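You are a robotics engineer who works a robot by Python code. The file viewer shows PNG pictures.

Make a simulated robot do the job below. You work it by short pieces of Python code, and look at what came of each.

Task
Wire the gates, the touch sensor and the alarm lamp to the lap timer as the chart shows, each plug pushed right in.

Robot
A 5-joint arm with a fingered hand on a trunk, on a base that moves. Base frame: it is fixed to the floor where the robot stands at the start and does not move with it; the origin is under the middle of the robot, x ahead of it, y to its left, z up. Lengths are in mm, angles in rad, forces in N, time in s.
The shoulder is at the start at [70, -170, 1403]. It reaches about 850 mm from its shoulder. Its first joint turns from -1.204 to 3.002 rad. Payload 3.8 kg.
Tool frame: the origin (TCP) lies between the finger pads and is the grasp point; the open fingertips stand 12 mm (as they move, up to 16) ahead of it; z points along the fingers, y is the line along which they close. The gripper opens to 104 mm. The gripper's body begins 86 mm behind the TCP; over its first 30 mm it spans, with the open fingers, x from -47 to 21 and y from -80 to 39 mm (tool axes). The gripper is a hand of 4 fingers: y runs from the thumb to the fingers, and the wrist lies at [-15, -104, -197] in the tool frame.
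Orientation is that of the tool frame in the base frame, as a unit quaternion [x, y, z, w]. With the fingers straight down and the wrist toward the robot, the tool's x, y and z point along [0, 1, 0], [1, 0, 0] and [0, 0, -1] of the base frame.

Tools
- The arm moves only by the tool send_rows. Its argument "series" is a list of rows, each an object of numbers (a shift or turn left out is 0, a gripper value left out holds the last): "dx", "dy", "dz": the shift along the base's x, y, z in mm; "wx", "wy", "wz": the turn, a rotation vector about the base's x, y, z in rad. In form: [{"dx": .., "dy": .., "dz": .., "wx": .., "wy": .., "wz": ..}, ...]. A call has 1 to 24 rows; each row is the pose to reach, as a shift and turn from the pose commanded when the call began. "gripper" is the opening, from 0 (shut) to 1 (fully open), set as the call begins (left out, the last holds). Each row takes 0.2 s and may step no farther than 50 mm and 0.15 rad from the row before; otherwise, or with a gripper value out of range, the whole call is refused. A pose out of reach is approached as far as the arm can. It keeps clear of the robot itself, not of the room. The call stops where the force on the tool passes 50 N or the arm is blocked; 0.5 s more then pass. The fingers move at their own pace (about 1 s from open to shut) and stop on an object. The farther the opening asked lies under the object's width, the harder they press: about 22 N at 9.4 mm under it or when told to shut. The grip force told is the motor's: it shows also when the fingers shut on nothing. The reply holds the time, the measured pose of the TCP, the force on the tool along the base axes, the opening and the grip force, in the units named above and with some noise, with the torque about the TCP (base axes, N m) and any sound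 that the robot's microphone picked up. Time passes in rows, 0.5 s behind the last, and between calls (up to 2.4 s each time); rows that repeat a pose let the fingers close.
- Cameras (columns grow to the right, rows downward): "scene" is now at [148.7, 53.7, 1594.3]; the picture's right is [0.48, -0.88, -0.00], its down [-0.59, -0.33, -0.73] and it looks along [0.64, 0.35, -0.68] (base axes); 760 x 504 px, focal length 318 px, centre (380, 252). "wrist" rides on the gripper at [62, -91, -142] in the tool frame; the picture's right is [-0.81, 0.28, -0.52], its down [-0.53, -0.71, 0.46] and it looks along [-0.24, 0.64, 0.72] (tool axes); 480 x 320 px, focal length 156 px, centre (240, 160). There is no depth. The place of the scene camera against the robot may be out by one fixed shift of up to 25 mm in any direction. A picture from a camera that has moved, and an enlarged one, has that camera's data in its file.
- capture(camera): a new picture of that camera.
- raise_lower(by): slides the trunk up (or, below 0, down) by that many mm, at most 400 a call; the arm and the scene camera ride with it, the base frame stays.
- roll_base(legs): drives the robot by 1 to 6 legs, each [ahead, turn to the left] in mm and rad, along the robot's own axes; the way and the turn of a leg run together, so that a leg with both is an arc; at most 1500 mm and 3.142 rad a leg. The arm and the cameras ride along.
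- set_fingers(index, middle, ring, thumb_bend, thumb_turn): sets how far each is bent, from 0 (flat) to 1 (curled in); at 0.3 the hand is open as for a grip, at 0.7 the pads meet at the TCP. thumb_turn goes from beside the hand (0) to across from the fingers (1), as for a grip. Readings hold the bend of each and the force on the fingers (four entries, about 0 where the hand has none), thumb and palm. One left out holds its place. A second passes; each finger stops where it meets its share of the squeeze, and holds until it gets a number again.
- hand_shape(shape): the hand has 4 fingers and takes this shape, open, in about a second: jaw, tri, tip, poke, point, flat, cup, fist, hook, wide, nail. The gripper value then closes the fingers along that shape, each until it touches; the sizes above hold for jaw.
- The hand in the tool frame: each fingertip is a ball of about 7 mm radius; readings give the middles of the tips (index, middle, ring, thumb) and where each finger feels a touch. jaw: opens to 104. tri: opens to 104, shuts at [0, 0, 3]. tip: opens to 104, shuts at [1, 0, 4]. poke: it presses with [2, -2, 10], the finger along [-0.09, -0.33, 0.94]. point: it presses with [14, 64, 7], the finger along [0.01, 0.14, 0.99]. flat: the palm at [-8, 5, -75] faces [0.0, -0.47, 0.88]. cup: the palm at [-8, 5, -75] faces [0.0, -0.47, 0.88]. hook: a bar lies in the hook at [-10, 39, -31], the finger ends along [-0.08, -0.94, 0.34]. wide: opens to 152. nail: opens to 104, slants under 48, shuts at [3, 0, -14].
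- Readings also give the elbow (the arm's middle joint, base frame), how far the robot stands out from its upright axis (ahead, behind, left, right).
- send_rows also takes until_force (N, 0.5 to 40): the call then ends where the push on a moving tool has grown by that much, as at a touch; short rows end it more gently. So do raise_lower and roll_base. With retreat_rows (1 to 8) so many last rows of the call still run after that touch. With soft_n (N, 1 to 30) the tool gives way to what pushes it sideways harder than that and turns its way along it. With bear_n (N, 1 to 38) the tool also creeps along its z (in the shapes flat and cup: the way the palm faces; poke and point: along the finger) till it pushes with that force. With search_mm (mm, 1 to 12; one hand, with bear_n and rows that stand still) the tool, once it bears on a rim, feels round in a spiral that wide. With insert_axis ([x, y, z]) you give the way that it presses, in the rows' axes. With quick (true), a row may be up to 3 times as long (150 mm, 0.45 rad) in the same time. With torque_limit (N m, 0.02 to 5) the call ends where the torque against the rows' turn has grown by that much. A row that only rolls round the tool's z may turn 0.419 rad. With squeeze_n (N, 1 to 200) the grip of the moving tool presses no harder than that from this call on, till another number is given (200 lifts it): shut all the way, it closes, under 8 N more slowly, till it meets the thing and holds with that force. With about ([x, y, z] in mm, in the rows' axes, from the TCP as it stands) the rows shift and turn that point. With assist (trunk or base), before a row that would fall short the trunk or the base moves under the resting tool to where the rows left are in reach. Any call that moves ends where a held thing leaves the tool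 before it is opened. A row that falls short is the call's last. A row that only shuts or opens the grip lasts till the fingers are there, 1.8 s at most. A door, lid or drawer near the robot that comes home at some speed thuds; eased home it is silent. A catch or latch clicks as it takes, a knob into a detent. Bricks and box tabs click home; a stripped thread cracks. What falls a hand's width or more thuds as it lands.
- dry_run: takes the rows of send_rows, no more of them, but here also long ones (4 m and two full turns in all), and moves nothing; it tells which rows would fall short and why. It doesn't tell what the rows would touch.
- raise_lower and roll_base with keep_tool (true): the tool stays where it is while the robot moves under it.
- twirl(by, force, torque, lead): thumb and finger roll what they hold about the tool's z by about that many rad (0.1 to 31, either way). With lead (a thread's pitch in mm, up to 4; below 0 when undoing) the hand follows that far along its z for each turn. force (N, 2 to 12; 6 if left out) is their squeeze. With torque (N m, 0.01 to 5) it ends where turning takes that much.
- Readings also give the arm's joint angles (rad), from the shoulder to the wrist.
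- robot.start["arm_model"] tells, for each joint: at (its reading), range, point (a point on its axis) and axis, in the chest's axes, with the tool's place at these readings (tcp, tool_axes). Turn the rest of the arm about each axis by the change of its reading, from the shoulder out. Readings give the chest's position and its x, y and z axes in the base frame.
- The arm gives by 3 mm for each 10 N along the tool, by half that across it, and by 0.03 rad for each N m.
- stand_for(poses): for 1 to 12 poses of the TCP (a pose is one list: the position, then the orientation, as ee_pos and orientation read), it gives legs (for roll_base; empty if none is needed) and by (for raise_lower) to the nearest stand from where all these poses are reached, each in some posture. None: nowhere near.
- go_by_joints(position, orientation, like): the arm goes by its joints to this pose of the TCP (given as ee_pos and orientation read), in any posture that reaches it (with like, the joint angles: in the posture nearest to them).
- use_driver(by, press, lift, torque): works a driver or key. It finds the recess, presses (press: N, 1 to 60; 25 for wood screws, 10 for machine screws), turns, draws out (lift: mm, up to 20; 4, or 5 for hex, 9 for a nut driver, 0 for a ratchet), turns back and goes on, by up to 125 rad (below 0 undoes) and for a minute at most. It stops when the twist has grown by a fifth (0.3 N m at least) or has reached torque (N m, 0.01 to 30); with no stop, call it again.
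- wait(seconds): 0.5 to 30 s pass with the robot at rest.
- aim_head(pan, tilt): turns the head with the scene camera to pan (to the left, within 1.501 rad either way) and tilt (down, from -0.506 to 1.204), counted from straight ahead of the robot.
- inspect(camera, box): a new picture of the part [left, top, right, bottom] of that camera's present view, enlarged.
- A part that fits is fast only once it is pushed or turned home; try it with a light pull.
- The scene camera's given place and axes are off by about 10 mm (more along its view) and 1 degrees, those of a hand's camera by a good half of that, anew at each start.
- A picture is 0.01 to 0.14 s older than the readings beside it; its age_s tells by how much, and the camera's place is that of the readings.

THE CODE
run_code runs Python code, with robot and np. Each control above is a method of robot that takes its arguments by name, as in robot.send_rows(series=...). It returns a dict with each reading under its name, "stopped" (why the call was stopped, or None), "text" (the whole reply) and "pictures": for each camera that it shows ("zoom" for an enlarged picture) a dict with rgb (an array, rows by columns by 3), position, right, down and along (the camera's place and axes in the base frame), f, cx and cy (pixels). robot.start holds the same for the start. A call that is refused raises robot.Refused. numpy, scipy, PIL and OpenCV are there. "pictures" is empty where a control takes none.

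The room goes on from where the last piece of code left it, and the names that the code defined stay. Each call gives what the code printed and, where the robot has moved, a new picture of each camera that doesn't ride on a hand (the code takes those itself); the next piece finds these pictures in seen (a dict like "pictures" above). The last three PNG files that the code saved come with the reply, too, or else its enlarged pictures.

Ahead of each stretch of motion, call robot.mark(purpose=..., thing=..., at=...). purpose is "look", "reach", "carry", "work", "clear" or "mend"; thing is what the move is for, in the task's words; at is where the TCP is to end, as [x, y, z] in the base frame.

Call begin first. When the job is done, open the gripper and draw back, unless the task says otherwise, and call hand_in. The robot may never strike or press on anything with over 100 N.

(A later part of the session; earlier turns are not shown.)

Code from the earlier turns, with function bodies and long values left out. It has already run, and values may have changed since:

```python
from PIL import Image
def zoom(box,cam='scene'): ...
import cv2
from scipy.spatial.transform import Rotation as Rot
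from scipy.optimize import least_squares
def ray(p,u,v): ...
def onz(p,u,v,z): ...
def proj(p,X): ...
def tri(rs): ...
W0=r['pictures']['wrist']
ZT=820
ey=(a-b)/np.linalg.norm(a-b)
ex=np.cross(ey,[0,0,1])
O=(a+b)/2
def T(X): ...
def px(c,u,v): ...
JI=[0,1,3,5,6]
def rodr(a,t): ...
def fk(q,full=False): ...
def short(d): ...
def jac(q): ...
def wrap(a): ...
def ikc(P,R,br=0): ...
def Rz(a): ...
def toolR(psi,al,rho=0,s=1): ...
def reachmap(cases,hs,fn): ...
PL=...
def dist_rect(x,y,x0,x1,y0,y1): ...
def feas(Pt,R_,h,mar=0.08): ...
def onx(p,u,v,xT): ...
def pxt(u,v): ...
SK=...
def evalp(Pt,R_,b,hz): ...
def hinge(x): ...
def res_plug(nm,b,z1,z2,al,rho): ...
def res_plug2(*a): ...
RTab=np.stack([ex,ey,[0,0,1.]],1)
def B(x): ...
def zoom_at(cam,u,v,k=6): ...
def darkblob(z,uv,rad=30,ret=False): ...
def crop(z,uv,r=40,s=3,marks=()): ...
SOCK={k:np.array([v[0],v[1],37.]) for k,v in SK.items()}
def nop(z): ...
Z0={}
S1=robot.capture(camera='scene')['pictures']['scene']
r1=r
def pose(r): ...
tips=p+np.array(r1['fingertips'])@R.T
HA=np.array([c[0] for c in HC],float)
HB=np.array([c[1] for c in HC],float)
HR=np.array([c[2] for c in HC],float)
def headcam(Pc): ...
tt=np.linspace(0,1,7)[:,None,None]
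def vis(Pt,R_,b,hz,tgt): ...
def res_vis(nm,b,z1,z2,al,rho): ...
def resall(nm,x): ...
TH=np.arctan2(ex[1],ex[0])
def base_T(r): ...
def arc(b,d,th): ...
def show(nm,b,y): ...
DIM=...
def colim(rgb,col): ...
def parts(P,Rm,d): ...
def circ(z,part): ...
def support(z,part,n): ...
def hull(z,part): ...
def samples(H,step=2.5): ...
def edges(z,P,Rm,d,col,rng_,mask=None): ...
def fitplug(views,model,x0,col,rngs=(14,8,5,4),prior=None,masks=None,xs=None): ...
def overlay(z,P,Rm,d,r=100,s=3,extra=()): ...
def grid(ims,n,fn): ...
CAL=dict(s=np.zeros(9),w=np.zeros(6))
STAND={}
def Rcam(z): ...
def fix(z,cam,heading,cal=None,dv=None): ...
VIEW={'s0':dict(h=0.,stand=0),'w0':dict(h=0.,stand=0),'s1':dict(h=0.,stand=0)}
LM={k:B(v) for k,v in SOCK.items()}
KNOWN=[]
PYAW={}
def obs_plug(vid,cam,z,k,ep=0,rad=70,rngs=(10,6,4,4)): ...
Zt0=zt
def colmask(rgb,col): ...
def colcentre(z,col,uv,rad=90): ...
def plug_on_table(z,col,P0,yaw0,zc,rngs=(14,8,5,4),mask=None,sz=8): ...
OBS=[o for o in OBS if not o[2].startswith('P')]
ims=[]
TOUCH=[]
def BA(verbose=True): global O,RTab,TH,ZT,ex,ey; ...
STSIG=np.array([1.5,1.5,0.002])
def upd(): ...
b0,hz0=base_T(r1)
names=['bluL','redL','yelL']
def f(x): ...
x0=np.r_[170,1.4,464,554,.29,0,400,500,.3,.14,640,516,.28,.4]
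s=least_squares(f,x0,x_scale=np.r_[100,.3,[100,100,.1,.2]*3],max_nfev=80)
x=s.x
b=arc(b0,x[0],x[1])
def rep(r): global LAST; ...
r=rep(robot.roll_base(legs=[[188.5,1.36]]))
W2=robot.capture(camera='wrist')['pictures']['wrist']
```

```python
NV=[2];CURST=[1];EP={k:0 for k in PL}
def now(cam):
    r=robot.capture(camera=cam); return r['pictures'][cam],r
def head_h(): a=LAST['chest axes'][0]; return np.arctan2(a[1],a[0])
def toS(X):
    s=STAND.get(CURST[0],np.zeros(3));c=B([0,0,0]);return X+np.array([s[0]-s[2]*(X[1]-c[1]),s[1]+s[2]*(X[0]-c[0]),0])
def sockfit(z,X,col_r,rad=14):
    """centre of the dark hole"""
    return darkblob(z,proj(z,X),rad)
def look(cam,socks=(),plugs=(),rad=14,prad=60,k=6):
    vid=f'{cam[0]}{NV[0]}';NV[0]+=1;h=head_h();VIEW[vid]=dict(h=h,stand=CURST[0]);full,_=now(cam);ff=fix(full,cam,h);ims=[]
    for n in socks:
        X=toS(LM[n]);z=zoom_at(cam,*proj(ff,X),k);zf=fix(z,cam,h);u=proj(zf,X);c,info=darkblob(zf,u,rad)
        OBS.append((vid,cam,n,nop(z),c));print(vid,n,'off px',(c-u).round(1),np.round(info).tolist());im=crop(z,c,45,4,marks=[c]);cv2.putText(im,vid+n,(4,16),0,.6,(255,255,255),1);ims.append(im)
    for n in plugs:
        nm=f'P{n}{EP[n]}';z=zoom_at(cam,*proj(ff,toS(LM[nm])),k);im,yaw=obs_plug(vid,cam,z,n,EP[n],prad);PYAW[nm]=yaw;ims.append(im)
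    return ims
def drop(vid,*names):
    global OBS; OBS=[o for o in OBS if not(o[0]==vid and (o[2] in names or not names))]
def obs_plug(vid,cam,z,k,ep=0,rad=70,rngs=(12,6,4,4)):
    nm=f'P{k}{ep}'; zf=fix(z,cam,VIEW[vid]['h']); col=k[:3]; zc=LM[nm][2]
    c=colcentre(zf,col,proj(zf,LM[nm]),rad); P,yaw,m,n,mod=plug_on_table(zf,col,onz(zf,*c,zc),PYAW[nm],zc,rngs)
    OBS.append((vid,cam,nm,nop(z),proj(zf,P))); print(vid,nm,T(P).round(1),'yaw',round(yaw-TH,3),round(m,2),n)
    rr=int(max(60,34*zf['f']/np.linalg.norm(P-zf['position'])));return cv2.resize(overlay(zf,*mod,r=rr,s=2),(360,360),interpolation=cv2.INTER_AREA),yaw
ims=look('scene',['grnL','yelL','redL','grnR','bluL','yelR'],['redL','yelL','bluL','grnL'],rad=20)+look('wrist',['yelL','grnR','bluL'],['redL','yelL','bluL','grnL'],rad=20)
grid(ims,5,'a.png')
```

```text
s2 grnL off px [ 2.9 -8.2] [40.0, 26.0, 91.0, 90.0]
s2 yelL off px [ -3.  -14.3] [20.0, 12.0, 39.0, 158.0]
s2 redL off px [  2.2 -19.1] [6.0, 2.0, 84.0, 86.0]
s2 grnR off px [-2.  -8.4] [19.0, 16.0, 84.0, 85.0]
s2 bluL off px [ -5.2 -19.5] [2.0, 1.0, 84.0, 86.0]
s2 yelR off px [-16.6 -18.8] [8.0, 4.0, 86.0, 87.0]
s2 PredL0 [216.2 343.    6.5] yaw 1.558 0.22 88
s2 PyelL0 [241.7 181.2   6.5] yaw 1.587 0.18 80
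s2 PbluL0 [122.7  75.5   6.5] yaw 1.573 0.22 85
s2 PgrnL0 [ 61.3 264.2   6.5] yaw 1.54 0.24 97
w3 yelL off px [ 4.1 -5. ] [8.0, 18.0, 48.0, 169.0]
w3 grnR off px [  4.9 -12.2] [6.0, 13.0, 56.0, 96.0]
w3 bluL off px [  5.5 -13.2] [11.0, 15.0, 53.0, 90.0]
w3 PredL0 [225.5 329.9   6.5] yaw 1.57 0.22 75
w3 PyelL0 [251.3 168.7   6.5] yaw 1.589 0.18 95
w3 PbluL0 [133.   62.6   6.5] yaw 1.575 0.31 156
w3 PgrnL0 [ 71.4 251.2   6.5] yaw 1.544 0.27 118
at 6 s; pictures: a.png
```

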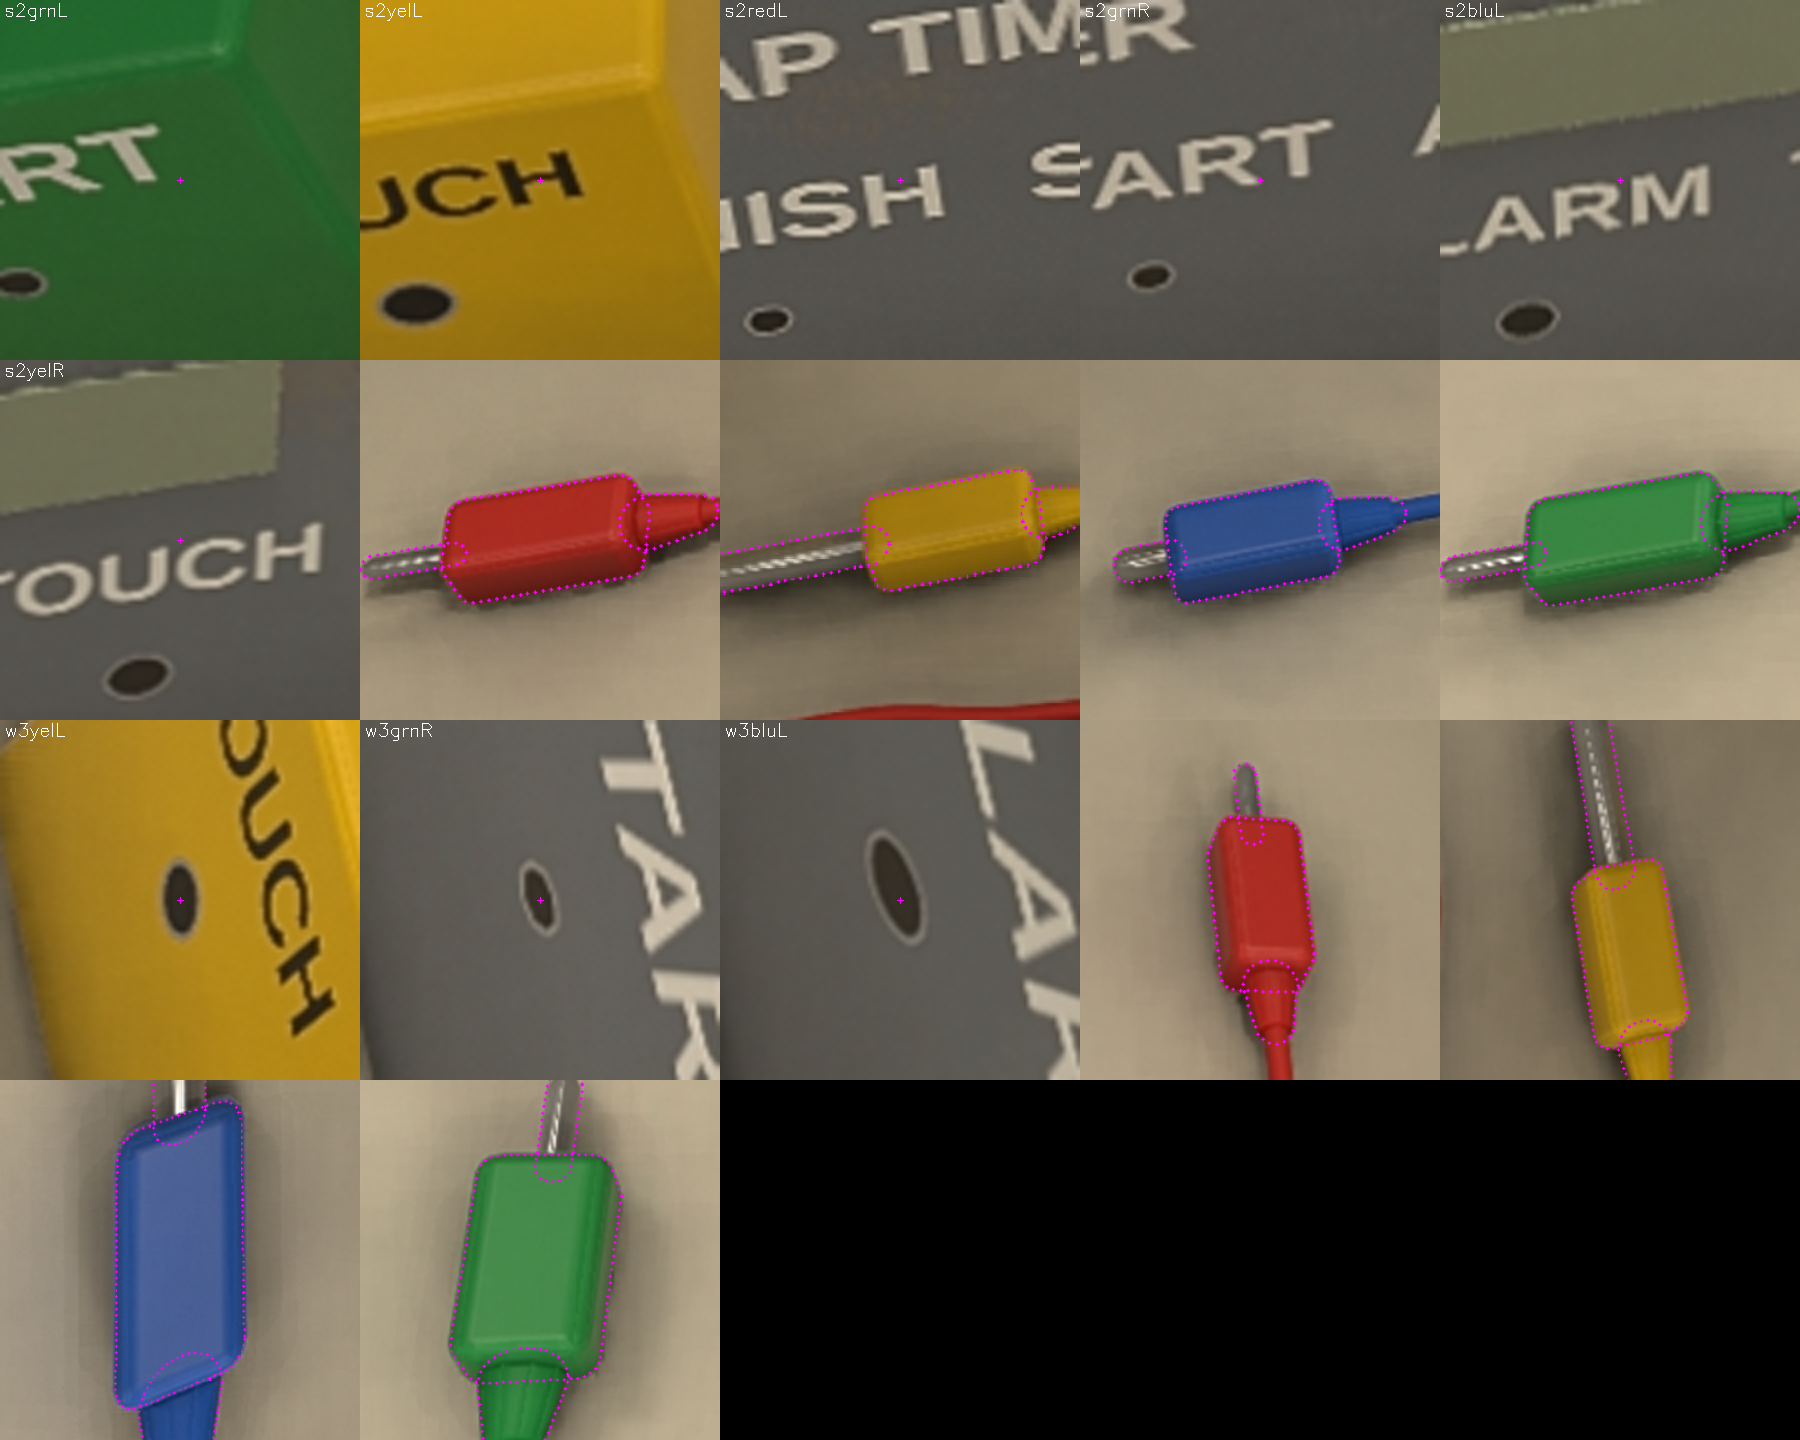

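```python
drop('s2',*SOCK);drop('w3',*SOCK)
def darkblob(z,uv,rad=30):
    g=z['rgb'].astype(float).max(2);gs=cv2.GaussianBlur(g,(0,0),0.7)
    dog=cv2.GaussianBlur(g,(0,0),1.8)-cv2.GaussianBlur(g,(0,0),6)
    yy,xx=np.indices(g.shape);d=np.where(np.hypot(xx-uv[0],yy-uv[1])<rad,dog+0.5*cv2.GaussianBlur(g,(0,0),1.5),1e9)
    iy,ix=np.unravel_index(d.argmin(),d.shape);mn=gs[iy,ix];bg=np.median(gs[max(iy-25,0):iy+25,max(ix-25,0):ix+25])
    up=cv2.resize(gs,None,fx=3,fy=3,interpolation=cv2.INTER_CUBIC)
    n,lab=cv2.connectedComponents((up<mn+0.55*(min(bg,110)-mn)).astype(np.uint8));ys,xs=np.nonzero(lab==lab[3*iy+1,3*ix+1])
    return (np.array([xs.mean(),ys.mean()])+.5)/3,((xs.max()-xs.min()+1)/3,(ys.max()-ys.min()+1)/3,mn,bg)
CAL['s']=np.r_[CAL['s'],0,0,0]
def fix(z,cam,heading,cal=None):
    cal=CAL if cal is None else cal; c=cal[cam[0]]; Rc=Rcam(z); pos=np.array(z['position'],float)+Rc@c[:3]
    if cam=='scene': pos=pos+Rz(heading)@c[6:9]+c[9:12]
    Rn=Rc@Rot.from_rotvec(c[3:6]).as_matrix()
    return dict(z,position=pos,right=Rn[:,0],down=Rn[:,1],along=Rn[:,2])
CHS=[12,12]
def BA(verbose=True):
    global O,ex,ey,RTab,TH,ZT
    names=sorted({o[2] for o in OBS});ix={n:i for i,n in enumerate(names)};vids=sorted({o[0] for o in OBS+KNOWN});vx={v:i for i,v in enumerate(vids)};sts=sorted({VIEW[v]['stand'] for v in vids});sx={s:i for i,s in enumerate(sts)}
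    nl,nv,ns=len(names),len(vids),len(sts);n0=19
    x0=np.r_[CAL['s'],CAL['w'],ZT,np.concatenate([LM[n] for n in names]),np.zeros(6*nv),np.concatenate([STAND.get(s,np.zeros(3)) for s in sts])]
    al=[(o[0],o[1],o[3],o[4]) for o in OBS]+[(o[0],o[1],o[3],o[4]) for o in KNOWN]
    RC=np.array([Rcam(a[2]) for a in al]);PC=np.array([a[2]['position'] for a in al],float);isS=np.array([a[1]=='scene' for a in al]);RH=np.array([Rz(VIEW[a[0]]['h']) for a in al])
    DC=np.array([[(a[3][0]-a[2]['cx'])/a[2]['f'],(a[3][1]-a[2]['cy'])/a[2]['f'],1] for a in al]);DC/=np.linalg.norm(DC,axis=1)[:,None]
    vi=np.array([vx[a[0]] for a in al]);si=np.array([sx[VIEW[a[0]]['stand']] for a in al]);li=np.array([ix[o[2]] for o in OBS]);no=len(OBS)
    KX=np.array([k[2] for k in KNOWN]);sig=np.r_[[0.2 if o[2] in SOCK else 0.35 for o in OBS],[k[5] for k in KNOWN]]
    isP=np.array([n.startswith('P') for n in names]);isK=np.array([n in SOCK for n in names]);ctr=B([0,0,0])
    def f(x,full=False):
        cs,cw,zt=x[:12],x[12:18],x[18];L=x[n0:n0+3*nl].reshape(-1,3);dv=x[n0+3*nl:n0+3*nl+6*nv].reshape(-1,6);st=x[n0+3*nl+6*nv:].reshape(-1,3)
        c=np.where(isS[:,None],cs[:6],cw);pos=PC+np.einsum('nij,nj->ni',RC,c[:,:3])+isS[:,None]*(RH@cs[6:9]+cs[9:12])+dv[vi,:3]
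        d=Rot.from_rotvec(dv[vi,3:]).apply(np.einsum('nij,nj->ni',RC,Rot.from_rotvec(c[:,3:6]).apply(DC)))
        Xl=L[li];s_=st[si[:no]];Xl=Xl+np.c_[s_[:,0]-s_[:,2]*(Xl[:,1]-ctr[1]),s_[:,1]+s_[:,2]*(Xl[:,0]-ctr[0]),0*s_[:,0]]
        e=np.cross(np.vstack([Xl,KX])-pos,d)
        if full: return np.linalg.norm(e,axis=1)
        K=L[isK]
        return np.r_[(e/sig[:,None]).ravel(),cs[:3]/[8,8,12],cs[3:6]/0.015,cs[6:9]/CHS[0],cs[9:]/CHS[1],cw[:3]/[5,5,7],cw[3:]/0.009,(dv[:,:3]/0.15).ravel(),(dv[:,3:]/0.0004).ravel(),(st/STSIG).ravel(),(L[isP,2]-zt-6.5)/0.3,(K[:,2]-K[:,2].mean())/0.1,(K[:,2].mean()-zt-38.5)/2.0,[(zt-t)/0.5 for t in TOUCH],plane(K)/0.15]
    def plane(K):
        q=K[:,:2]-K[:,:2].mean(0);A=np.polyfit(q@ey[:2],q@ex[:2],1);return q@ex[:2]-np.polyval(A,q@ey[:2])
    s=least_squares(f,x0,x_scale='jac',loss='soft_l1',f_scale=2.5,max_nfev=25);x=s.x
    CAL['s'],CAL['w'],ZT=x[:12].copy(),x[12:18].copy(),x[18]
    for n in names: LM[n]=x[n0+3*ix[n]:n0+3+3*ix[n]].copy()
    for s_ in sts: STAND[s_]=x[n0+3*nl+6*nv:].reshape(-1,3)[sx[s_]].copy()
    K=np.array([LM[n] for n in SOCK]);A=np.polyfit(K@ey,K@ex,1);TH=TH-np.arctan(A[0]);RTab=Rz(TH);ex,ey=RTab[:,0],RTab[:,1]
    O=K[[0,2,4,7]].mean(0)-321*ex;O[2]=ZT
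    if verbose:
        C=np.linalg.pinv(s.jac.T@s.jac);sd=np.sqrt(np.diag(C));e=f(x,True)
        print('scene',CAL['s'][[0,1,2,6,7,8,9,10,11]].round(1),(CAL['s'][3:6]*1000).round(1));print('wrist',CAL['w'][:3].round(2),(CAL['w'][3:]*1000).round(1),'sd',sd[12:15].round(2),(sd[15:18]*1000).round(1));print('cost %.1f ZT %.2f +- %.2f TH %.4f'%(s.cost,ZT,sd[18],TH),'O',O.round(2),'rms',np.sqrt((e[:no]**2).mean()).round(2),'known',e[no:].round(1))
        print('worst',[(OBS[i][0],OBS[i][2],float(round(e[i],1))) for i in np.argsort(-e[:no])[:4]],'stands',{k:(v*[1,1,1000]).round(1).tolist() for k,v in STAND.items()})
        print({n:T(LM[n]).round(1).tolist()[1:] for n in SOCK})
    upd()
BA()
ims=look('scene',['grnL','yelL','redL','grnR','bluL','yelR'],rad=12)+look('wrist',['yelL','grnR','bluL'],rad=14)
grid(ims,5,'a.png')
BA()
```

```text
scene [-3.3 -2.7  5.3  0.1 -0.3  0.5 12.1  4.8  0.5] [ -3.3  -3.8 -13.9]
wrist [5.69 2.69 1.52] [-4.  3. -3.] sd [1.08 0.81 2.04] [2.2 4.2 2.7]
cost 5.6 ZT 797.61 +- 3.11 TH 0.4083 O [504.57 240.2  797.61] rms 0.1 known [1.4 0.9 0.8 0.8 0.6 0.6 0.2]
worst [('w3', 'PbluL0', 0.2), ('w0', 'PredR0', 0.2), ('w3', 'PredL0', 0.2), ('s0', 'PyelR0', 0.2)] stands {0: [-0.0, 0.0, -0.2], 1: [0.0, -0.0, 0.2]}
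{'redL': [84.1, 39.2], 'yelL': [240.5, 39.2], 'bluL': [-28.1, 39.2], 'grnL': [400.8, 39.2], 'yelR': [-84.1, 39.2], 'redR': [-400.7, 39.2], 'bluR': [-240.4, 39.2], 'grnR': [28.1, 39.2]}
s4 grnL off px [ 0.  -0.2] [11.0, 5.0, 39.0, 88.0]
s4 yelL off px [ 0.  -0.1] [17.0, 9.0, 35.0, 151.0]
s4 redL off px [-0.2 -0. ] [8.0, 5.0, 41.0, 84.0]
s4 grnR off px [0.3 0. ] [8.0, 5.0, 43.0, 85.0]
s4 bluL off px [0.  0.1] [12.0, 7.0, 43.0, 85.0]
s4 yelR off px [0.1 0.2] [14.0, 8.0, 43.0, 85.0]
w5 yelL off px [-0.5 -0.4] [8.0, 17.0, 43.0, 156.0]
w5 grnR off px [-0.  -0.6] [7.0, 14.0, 54.0, 94.0]
w5 bluL off px [-0.  -1.1] [12.0, 24.0, 51.0, 89.0]
scene [-3.2 -2.6  5.1  0.2 -0.4  0.4 12.   4.5  0.4] [ -2.9  -4.2 -14.2]
wrist [5.56 2.76 1.54] [-4.   3.3 -3. ] sd [0.93 0.79 2.03] [2.1 3.2 2.2]
cost 6.2 ZT 797.34 +- 2.75 TH 0.4087 O [504.71 240.25 797.34] rms 0.09 known [1.5 0.8 0.7 0.8 0.5 0.7 0.3]
worst [('w3', 'PbluL0', 0.2), ('w0', 'PbluR0', 0.2), ('w0', 'PredR0', 0.2), ('s0', 'PyelR0', 0.2)] stands {0: [-0.0, -0.0, -0.2], 1: [0.0, 0.0, 0.2]}
{'redL': [84.2, 39.2], 'yelL': [240.6, 39.2], 'bluL': [-28.1, 39.2], 'grnL': [401.0, 39.2], 'yelR': [-84.2, 39.2], 'redR': [-400.8, 39.2], 'bluR': [-240.5, 39.2], 'grnR': [28.1, 39.2]}
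at 6 s; pictures: a.png
```

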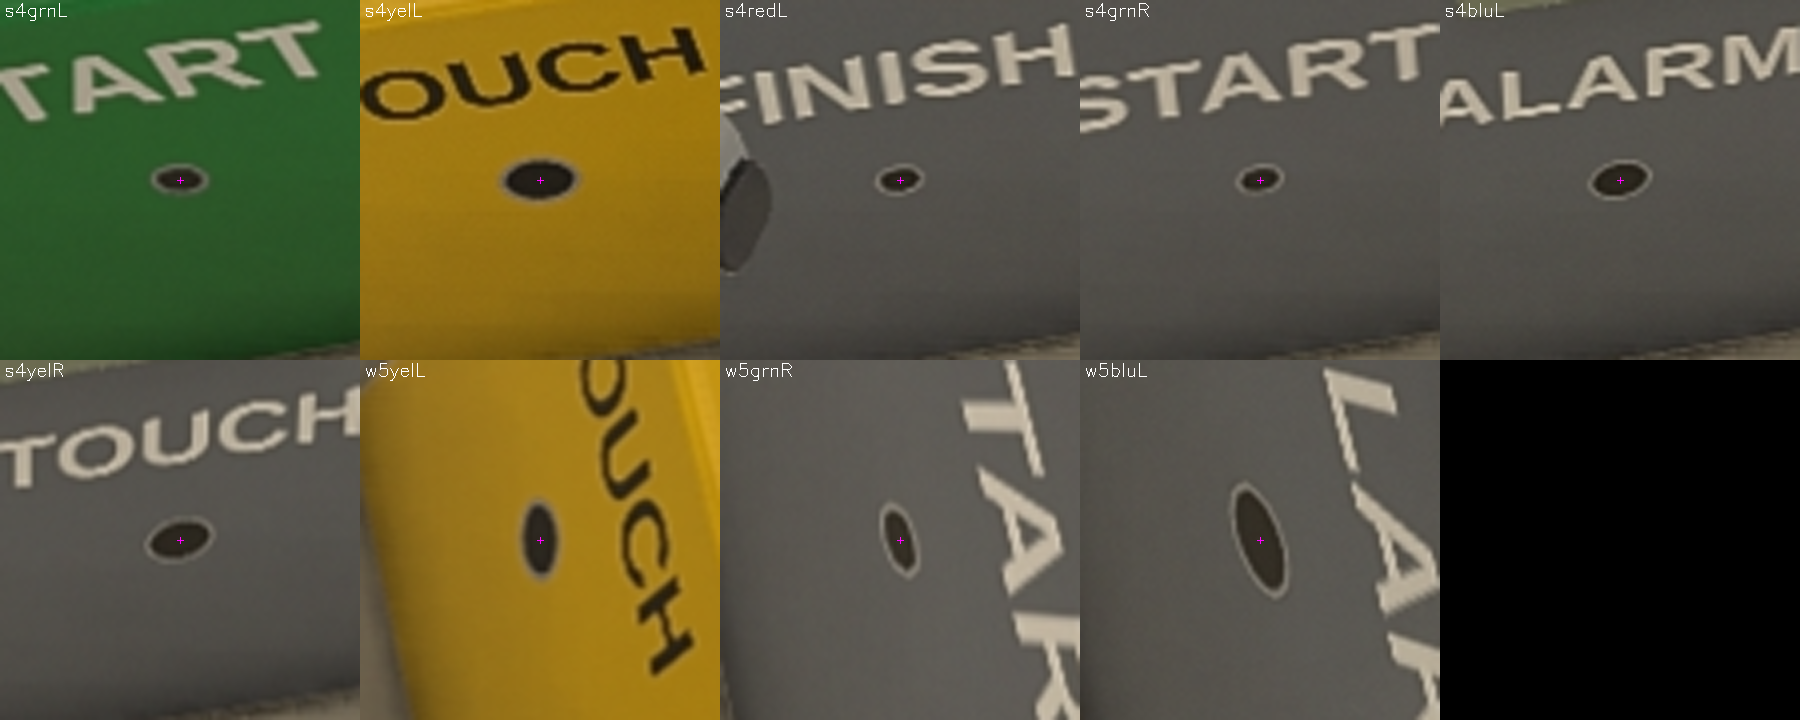

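```python
CHS[0]=0.5;BA(False)
from scipy.optimize import brentq
def roots(f,xs):
    v=np.array([f(x) for x in xs]);return [brentq(f,xs[i],xs[i+1]) for i in range(len(xs)-1) if np.isfinite(v[i]*v[i+1]) and v[i]*v[i+1]<0]
b,hz=base_T(LAST);print(b,hz,ZT)
def table(nm,b,als,zs=range(380,680,50)):
    s=PL[nm][2];yaw=PYAW[f'P{nm}{EP[nm]}']-TH
    print(nm,np.round(PL[nm],1),round(yaw,3))
    for al in als:
        f=lambda z:evalp((PL[nm][0],PL[nm][1],12),toolR(yaw,al,0,s),b,z)
        print('  pick al',al,[(round(z),f(z)[0].round(2).tolist(),(f(z)[2]*1000).round(1).tolist()) for z in roots(lambda z:f(z)[1],np.arange(250,700,10.))])
    al=als[len(als)//2]
    for z in zs:
        f=lambda rho:evalp((SK[nm][0]-25,SK[nm][1],39),toolR(0,al,rho,s),b,z)
        print('  ins z',z,[(round(r,2),f(r)[0].round(2).tolist(),(f(r)[2]*1000).round(1).tolist()) for r in roots(lambda r:f(r)[1],np.arange(-.9,.9,.05))])
for nm in ['bluL','redL','yelL']: table(nm,b,[0.1,0.2,0.3,0.35,0.4])
```

```text
[-384.573   26.088    0.935] 605.8981716011494 797.3018283988506
bluL [128.1  60.8   1. ] 1.576
  pick al 0.1 [(508, [-0.51, 0.73, 2.03, -1.17, 1.44], [-2.1, 0.6, -1.6])]
  pick al 0.2 [(510, [-0.57, 0.78, 2.01, -1.03, 1.57], [-2.0, -0.1, -1.2])]
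  pick al 0.3 [(435, [-0.84, 1.28, 2.22, -1.02, 2.17], [-1.2, -4.5, 1.3]), (476, [-0.7, 0.97, 2.1, -0.96, 1.85], [-1.8, -1.7, -0.5])]
  pick al 0.35 []
  pick al 0.4 []
  ins z 380 [(-0.17, [0.2, 0.84, 1.58, -2.18, 2.24], [1.7, 4.4, -1.1])]
  ins z 430 [(-0.13, [0.16, 0.79, 1.5, -2.05, 2.3], [1.4, 3.8, -1.4])]
  ins z 480 [(-0.08, [0.14, 0.73, 1.39, -1.9, 2.35], [1.2, 3.2, -1.6])]
  ins z 530 [(-0.03, [0.14, 0.68, 1.26, -1.74, 2.39], [1.0, 2.7, -1.7])]
  ins z 580 [(0.03, [0.15, 0.63, 1.09, -1.55, 2.41], [0.9, 2.3, -1.8])]
  ins z 630 [(0.1, [0.21, 0.59, 0.87, -1.33, 2.42], [1.0, 2.0, -2.0])]
redL [222.1 330.3   1. ] 1.57
  pick al 0.1 []
  pick al 0.2 []
  pick al 0.3 []
  pick al 0.35 [(330, [0.43, 0.34, 1.77, -1.56, 1.02], [-1.7, 2.7, -0.5])]
  pick al 0.4 [(392, [0.32, 0.33, 1.68, -1.33, 1.08], [-1.6, 2.2, -0.7])]
  ins z 380 [(0.1, [0.42, 0.67, 1.53, -2.16, 2.28], [0.9, 3.5, -0.3])]
  ins z 430 [(0.12, [0.36, 0.63, 1.45, -2.03, 2.33], [0.7, 3.2, -0.7])]
  ins z 480 [(0.15, [0.33, 0.59, 1.34, -1.88, 2.37], [0.6, 2.9, -0.9])]
  ins z 530 [(0.18, [0.31, 0.55, 1.21, -1.71, 2.41], [0.5, 2.6, -1.1])]
  ins z 580 [(0.23, [0.32, 0.51, 1.04, -1.52, 2.43], [0.5, 2.3, -1.3])]
  ins z 630 [(0.28, [0.37, 0.48, 0.8, -1.29, 2.44], [0.7, 2.1, -1.5])]
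yelL [247.9 167.4   1. ] 1.59
  pick al 0.1 [(557, [0.07, 0.48, 1.39, -1.01, 1.03], [-1.2, 1.6, -1.1])]
  pick al 0.2 [(620, [0.1, 0.43, 1.11, -0.68, 1.06], [-1.2, 1.1, -0.8])]
  pick al 0.3 []
  pick al 0.35 []
  pick al 0.4 []
  ins z 380 [(0.43, [0.66, 0.43, 1.33, -1.99, 2.4], [0.1, 2.5, -0.0])]
  ins z 430 [(0.43, [0.61, 0.41, 1.24, -1.86, 2.43], [0.1, 2.4, -0.3])]
  ins z 480 [(0.45, [0.58, 0.39, 1.13, -1.7, 2.45], [0.0, 2.2, -0.5])]
  ins z 530 [(0.47, [0.57, 0.36, 0.97, -1.52, 2.47], [0.1, 2.1, -0.6])]
  ins z 580 [(0.5, [0.6, 0.34, 0.75, -1.31, 2.48], [0.3, 2.0, -0.9])]
  ins z 630 []
at 6 s; pictures: none, as the robot has not moved
```

```python
def chest(r=None):
    r=LAST if r is None else r; return np.array(r['chest position'],float),np.array(r['chest axes'],float).T
def qnow(): return np.array(LAST['joint angles'])[JI]
def q2w(q,c=None):
    cp,cR=chest() if c is None else c;p,R=fk(q);return cp+cR@p,cR@R
def w2q(P,R,c=None,br=0):
    cp,cR=chest() if c is None else c;return ikc(cR.T@(P-cp),cR.T@R,br)
BOXES=[(321,430,-122,122,0,108),(321,392,366,436,0,74),(321,392,205,275,0,74),(321,392,-275,-205,0,74),(321,392,-436,-366,0,74),(335,378,-262,-218,74,128),(350,450,232,248,74,165),(392,490,388,414,0,200),(392,490,-414,-388,0,200),(425,460,-470,470,130,165),(525,600,-2000,2000,-800,2000),(-8,520,-520,520,-30,0),(-1200,0,515,1300,-30,80)]
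BX_=np.array(BOXES,float)
def clear(q,c=None,tips=True):
    cp,cR=chest() if c is None else c;p,R,pts,_=fk(q,True)
    A=np.vstack([p+HA@R.T,pts[1],pts[2]]);Bq=np.vstack([p+HB@R.T,pts[2],pts[3]]);r_=np.r_[HR,75,58]
    S=((A*(1-tt)+Bq*tt)@cR.T+cp-O)@RTab
    d=np.linalg.norm(np.maximum(0,np.maximum(BX_[:,0::2]-S[...,None,:],S[...,None,:]-BX_[:,1::2])),axis=-1)-r_[None,:,None]
    i=np.unravel_index(d.argmin(),d.shape);return round(float(d.min()),1),int(i[1]),int(i[2])
def resample(poses,vmax=42,wmax=0.125,ease=True,nmin=1):
    """dense list of (P,R) -> rows' poses with eased timing"""
    c=[0]
    for a,b_ in zip(poses[:-1],poses[1:]): c.append(c[-1]+max(np.linalg.norm(b_[0]-a[0])/vmax,Rot.from_matrix(b_[1]@a[1].T).magnitude()/wmax,1e-9))
    c=np.array(c);L=c[-1];n=max(nmin,int(np.ceil(L+(1.6 if ease and L>1.5 else 0))))
    w=np.ones(n)
    if ease and n>=4: w[[0,-1]]=0.4;w[[1,-2]]=0.8
    s=np.cumsum(w)/w.sum()*L;out=[]
    for v in s:
        i=min(max(np.searchsorted(c,v),1),len(c)-1);u=(v-c[i-1])/(c[i]-c[i-1]);a,b_=poses[i-1],poses[i]
        out.append((a[0]+u*(b_[0]-a[0]),Rot.from_rotvec(u*Rot.from_matrix(b_[1]@a[1].T).as_rotvec()).as_matrix()@a[1]))
    return out
def torows(ps,start):
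    rows=[]
    for P,R in ps:
        d=P-start[0];w=Rot.from_matrix(R@start[1].T).as_rotvec();rows.append(dict(zip(('dx','dy','dz','wx','wy','wz'),[round(float(v),5) for v in np.r_[d,w]])))
    return rows
def jpath(qs,n=60):
    qs=np.array(qs);u=np.linspace(0,1,n)[:,None]
    if len(qs)==2: return qs[0]*(1-u)+qs[1]*u
    from math import comb
    m=len(qs)-1;return sum(comb(m,i)*u**i*(1-u)**(m-i)*qs[i] for i in range(m+1))
p,R=pose(LAST);pm,Rm=q2w(qnow());print('model err',pm-p,Rot.from_matrix(Rm@R.T).as_rotvec(),w2q(p,R,br=1))
nm='bluL';al=0.2;yaw=PYAW['PbluL0']-TH;Pg=LM['PbluL0']
Rg=RTab@toolR(yaw,al);Pt=Pg+[0,0,6]-Rg[:,0]*2
cp,cR=chest();dz=brentq(lambda d:w2q(Pt,Rg,(cp+[0,0,d],cR))[1],-140,-40);qg,_=w2q(Pt,Rg,(cp+[0,0,dz],cR));print(dz,qg)
Q=jpath([qnow(),qg]);ps=resample([q2w(q) for q in Q])
for q in Q[::6]: print(T(q2w(q)[0]).round(0),clear(q))
rows=torows(ps,pose(LAST));print(len(rows),short(robot.dry_run(series=rows)))
```

```text
model err [-0.78  -1.381  0.003] [-0.001  0.001 -0.   ] (array([-0.931,  1.995,  1.855, -0.286,  1.994]), np.float64(0.005254042971106011))
-95.68142657873256 [-0.58   0.785  2.016 -1.027  1.578]
[220. 144. 231.] (146.7, 5, 0)
[228. 125. 226.] (134.5, 5, 0)
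[233. 108. 219.] (125.0, 5, 0)
[233.  91. 209.] (116.9, 5, 0)
[230.  76. 198.] (110.0, 5, 0)
[222.  64. 184.] (105.6, 5, 0)
[209.  55. 169.] (106.0, 5, 0)
[193.  50. 153.] (112.7, 5, 0)
[173.  48. 136.] (120.8, 4, 0)
[150.  52. 120.] (106.7, 9, 11)
10 every row is in reach
at 6 s; pictures: scene
```

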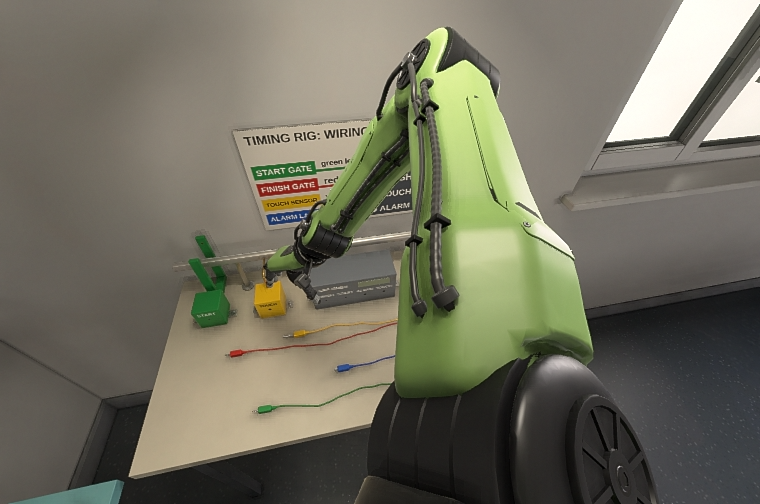

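```python
def fing(r=None):
    r=LAST if r is None else r; print('   tips',r['fingertips'],'bend',r['bend'],'ff',r['finger forces'])
robot.mark(purpose='reach',thing='blue lead, left plug',at=Pt.tolist())
r=rep(robot.hand_shape(shape='tip'));fing()
rows=torows(ps,pose(LAST))
r=rep(robot.send_rows(series=rows,gripper=0.32));fing()
p,R=pose(r);print('err',p-ps[-1][0],Rot.from_matrix(R@ps[-1][1].T).as_rotvec())
def wpic(fn='w.png',k=2):
    z,_=now('wrist');Image.fromarray(z['rgb']).resize((480*k,320*k),Image.BICUBIC).save(fn);return z
wpic()
```

```text
t 6.9 stop None | T [221.2 145.  230.6] F [ 0.2 -1.  -0.5] w 97.6 gf 0.2 q [-0.925  1.988  1.859 -0.288  1.988] base [-383.928   26.572    0.935] hz 606.1
   tips [[-0.3, 57.9, 3.0], [-8.3, -2.6, -44.9], [-25.3, -7.1, -49.1], [-0.4, -59.6, 2.2]] bend [0.31, 0.92, 0.91, 0.33, 0.97] ff [0.0, 0.1, 0.0, 0.0, 0.1, 0.0]
t 9.4 stop None | T [127.   56.9 108.2] F [ 0.4 -0.2 -0.9] w 33.9 gf 0.1 q [-0.59   0.794  2.026 -1.031  1.592] base [-384.151   26.56     0.935] hz 606.1
    ["joints allow a turn about the tool's z of: [0.524, -0.698]"]
   tips [[-0.4, 23.7, 5.3], [-9.3, -3.9, -47.8], [-24.7, -7.1, -54.6], [0.3, -24.9, 3.3]] bend [0.57, 0.93, 0.95, 0.58, 1.0] ff [0.0, 0.0, 0.1, 0.1, 0.0, 0.0]
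err [-0.355 -2.12   0.341] [-0.001  0.002 -0.002]
at 9 s; pictures: scene, w.png
```

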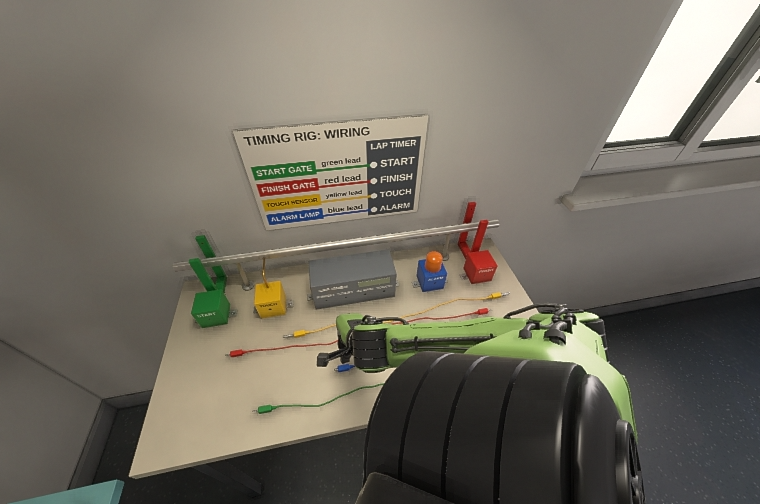

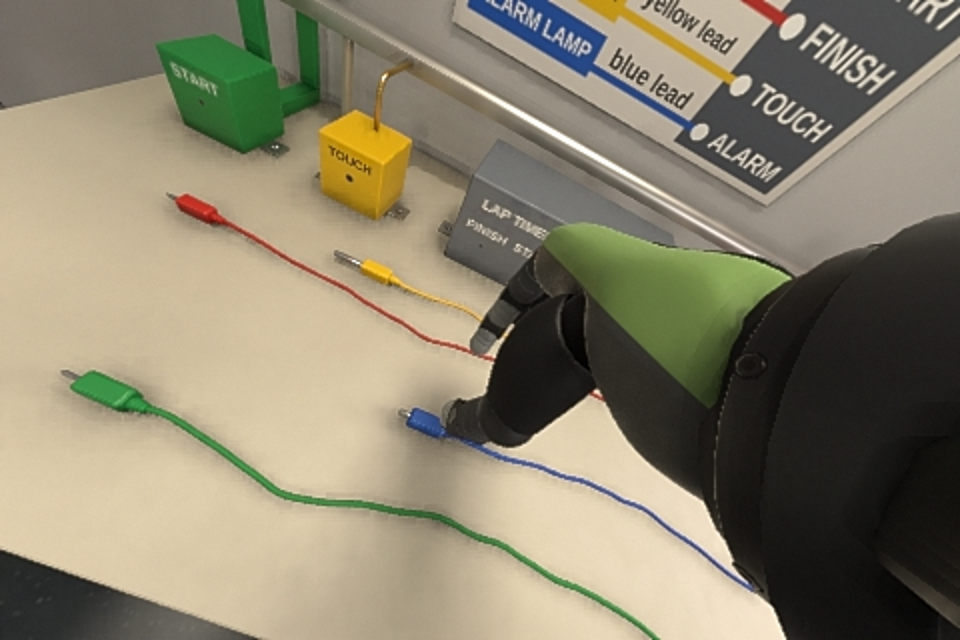

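```python
ims=look('scene',['grnL','yelL','redL','yelR','bluR','redR'],['yelR','redR'],rad=12,prad=40)+look('wrist',['grnL','yelL','redL'],['redL','yelL','bluL','grnL'],rad=14,prad=40)
grid(ims,5,'a.png')
BA()
```

```text
s6 grnL off px [ 0.5 -0.1] [11.0, 5.0, 40.0, 87.0]
s6 yelL off px [ 0.4 -0.2] [17.0, 9.0, 44.0, 160.0]
s6 redL off px [ 0.3 -0.1] [9.0, 5.0, 47.0, 89.0]
s6 yelR off px [0.3 0. ] [14.0, 9.0, 49.0, 90.0]
s6 bluR off px [0.4 0.1] [12.0, 8.0, 51.0, 115.0]
s6 redR off px [0.4 0.2] [8.0, 5.0, 51.0, 140.0]
s6 PyelR0 [ 261.6 -419.6    6.4] yaw -1.524 0.22 65
s6 PredR0 [ 216.8 -357.5    6.4] yaw -1.575 0.19 71
w7 grnL off px [-4.4 -5.9] [13.0, 15.0, 41.0, 91.0]
w7 yelL off px [-2.2 -5.2] [19.0, 21.0, 43.0, 169.0]
w7 redL off px [-0.6 -4.5] [11.0, 10.0, 48.0, 94.0]
w7 PredL0 [222.9 332.2   6.5] yaw 1.563 0.18 132
w7 PyelL0 [249.  168.6   6.5] yaw 1.588 0.19 109
w7 PbluL0 [128.5  61.3   6.5] yaw 1.589 0.3 108
w7 PgrnL0 [ 66.7 253.2   6.5] yaw 1.545 0.2 174
scene [-3.5 -3.6  4.   0.5 -0.3 -0.  12.1  4.7 -0.5] [ -2.6  -3.2 -13.6]
wrist [5.8  3.28 2.62] [-3.8  4.3 -2.2] sd [0.61 0.56 1.16] [1.5 1.6 1.2]
cost 15.8 ZT 796.82 +- 1.62 TH 0.4077 O [505.58 240.49 796.82] rms 0.13 known [1.8 1.  0.7 0.9 0.3 1.  0.2]
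worst [('w7', 'PgrnL0', 0.4), ('w3', 'PgrnL0', 0.3), ('w7', 'PbluL0', 0.3), ('w7', 'redL', 0.2)] stands {0: [0.2, -0.3, -0.2], 1: [-0.2, 0.3, 0.2]}
{'redL': [84.2, 39.6], 'yelL': [240.7, 39.6], 'bluL': [-28.0, 39.6], 'grnL': [401.2, 39.6], 'yelR': [-84.3, 39.6], 'redR': [-401.2, 39.6], 'bluR': [-240.7, 39.6], 'grnR': [28.1, 39.6]}
at 9 s; pictures: a.png
```

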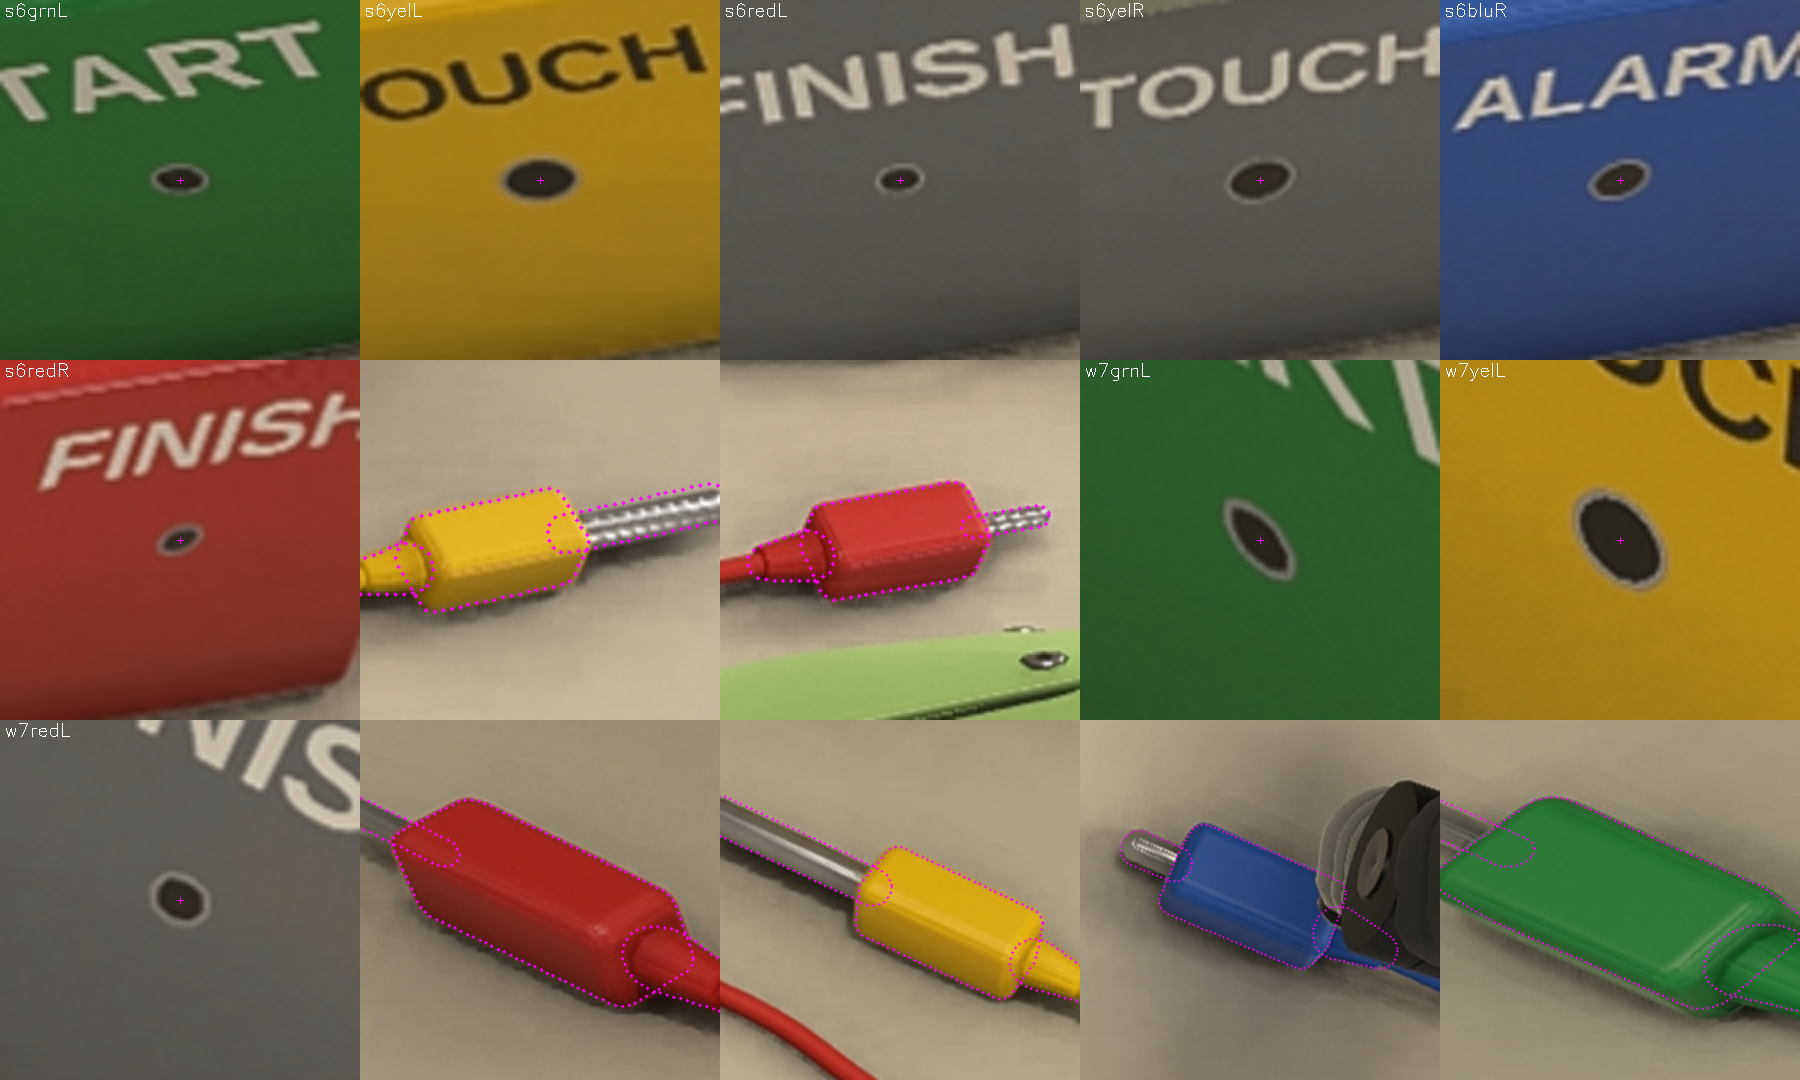

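```python
PINCH=np.array([0,-0.5,4.2])
def grasp_target(nm,R,back=3.0,h=8.6):
    k=f'P{nm}{EP[nm]}';a=Rz(PYAW[k])[:,0];Pc=toS(LM[k])-a*back;Pc[2]=ZT+h;return Pc-R@PINCH
p,R=pose(LAST);Pt=grasp_target('bluL',R);print(T(p),T(Pt),T(LM['PbluL0']))
robot.mark(purpose='reach',thing='blue lead, left plug',at=Pt.tolist())
r=rep(robot.raise_lower(by=float(Pt[2]+9-p[2])));fing()
ims=look('wrist',['grnL','yelL'],['redL','yelL','grnL'],rad=14,prad=40)
z=zoom_at('wrist',228,190,4);Image.fromarray(z['rgb']).resize((960,640),Image.BICUBIC).save('b.png')
grid(ims,5,'a.png');BA()
p,R=pose(LAST);Pt=grasp_target('bluL',R);print(T(p),T(Pt))
```

```text
[126.176  57.282 108.679] [128.689  57.258  12.715] [128.229  60.747   6.472]
t 10.9 stop None | T [125.1  56.5  21.8] F [-0.1 -0.2  0.6] w 33.9 gf 0.1 q [-0.588  0.789  2.018 -1.025  1.585] base [-385.177   27.156    0.936] hz 521.2
   tips [[-0.4, 23.7, 5.3], [-9.3, -3.9, -47.8], [-24.7, -7.1, -54.6], [0.3, -24.9, 3.3]] bend [0.57, 0.93, 0.95, 0.58, 1.0] ff [0.0, 0.1, 0.0, 0.0, 0.0, 0.1]
w8 grnL off px [-48.6 243.8] [480.0, 320.0, 144.0, 144.0]
w8 yelL off px [ 1.4 -2.6] [25.0, 32.0, 43.0, 164.0]
w8 PredL0 [223.  331.9   6.5] yaw 1.564 0.25 183
w8 PyelL0 [248.7 167.8   6.5] yaw 1.588 0.25 140
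w8 PgrnL0 [ 69.6 245.3   6.5] yaw 1.453 0.62 44
scene [-3.7 -4.6  3.5  0.7 -0.6 -0.  12.4  4.4 -1.9] [ -3.6  -3.6 -14.3]
wrist [6.44 2.86 1.13] [-4.4  1.5 -1. ] sd [0.6  0.56 1.12] [1.4 1.7 1.2]
cost 1330.5 ZT 799.68 +- 1.53 TH 0.4088 O [502.92 238.8  799.68] rms 7.78 known [1.9 0.6 0.3 1.3 0.6 0.7 0.5]
worst [('w8', 'grnL', 61.5), ('w8', 'PgrnL0', 5.2), ('w7', 'PgrnL0', 0.9), ('w8', 'PredL0', 0.8)] stands {0: [-0.1, -0.9, -0.2], 1: [0.1, 0.9, 0.2]}
{'redL': [83.8, 39.4], 'yelL': [239.4, 39.5], 'bluL': [-27.9, 39.4], 'grnL': [399.1, 39.4], 'yelR': [-83.9, 39.4], 'redR': [-399.4, 39.4], 'bluR': [-239.5, 39.4], 'grnR': [28.0, 39.4]}
[128.271  56.897  18.916] [130.457  57.595  12.715]
at 11 s; pictures: scene, b.png, a.png
```

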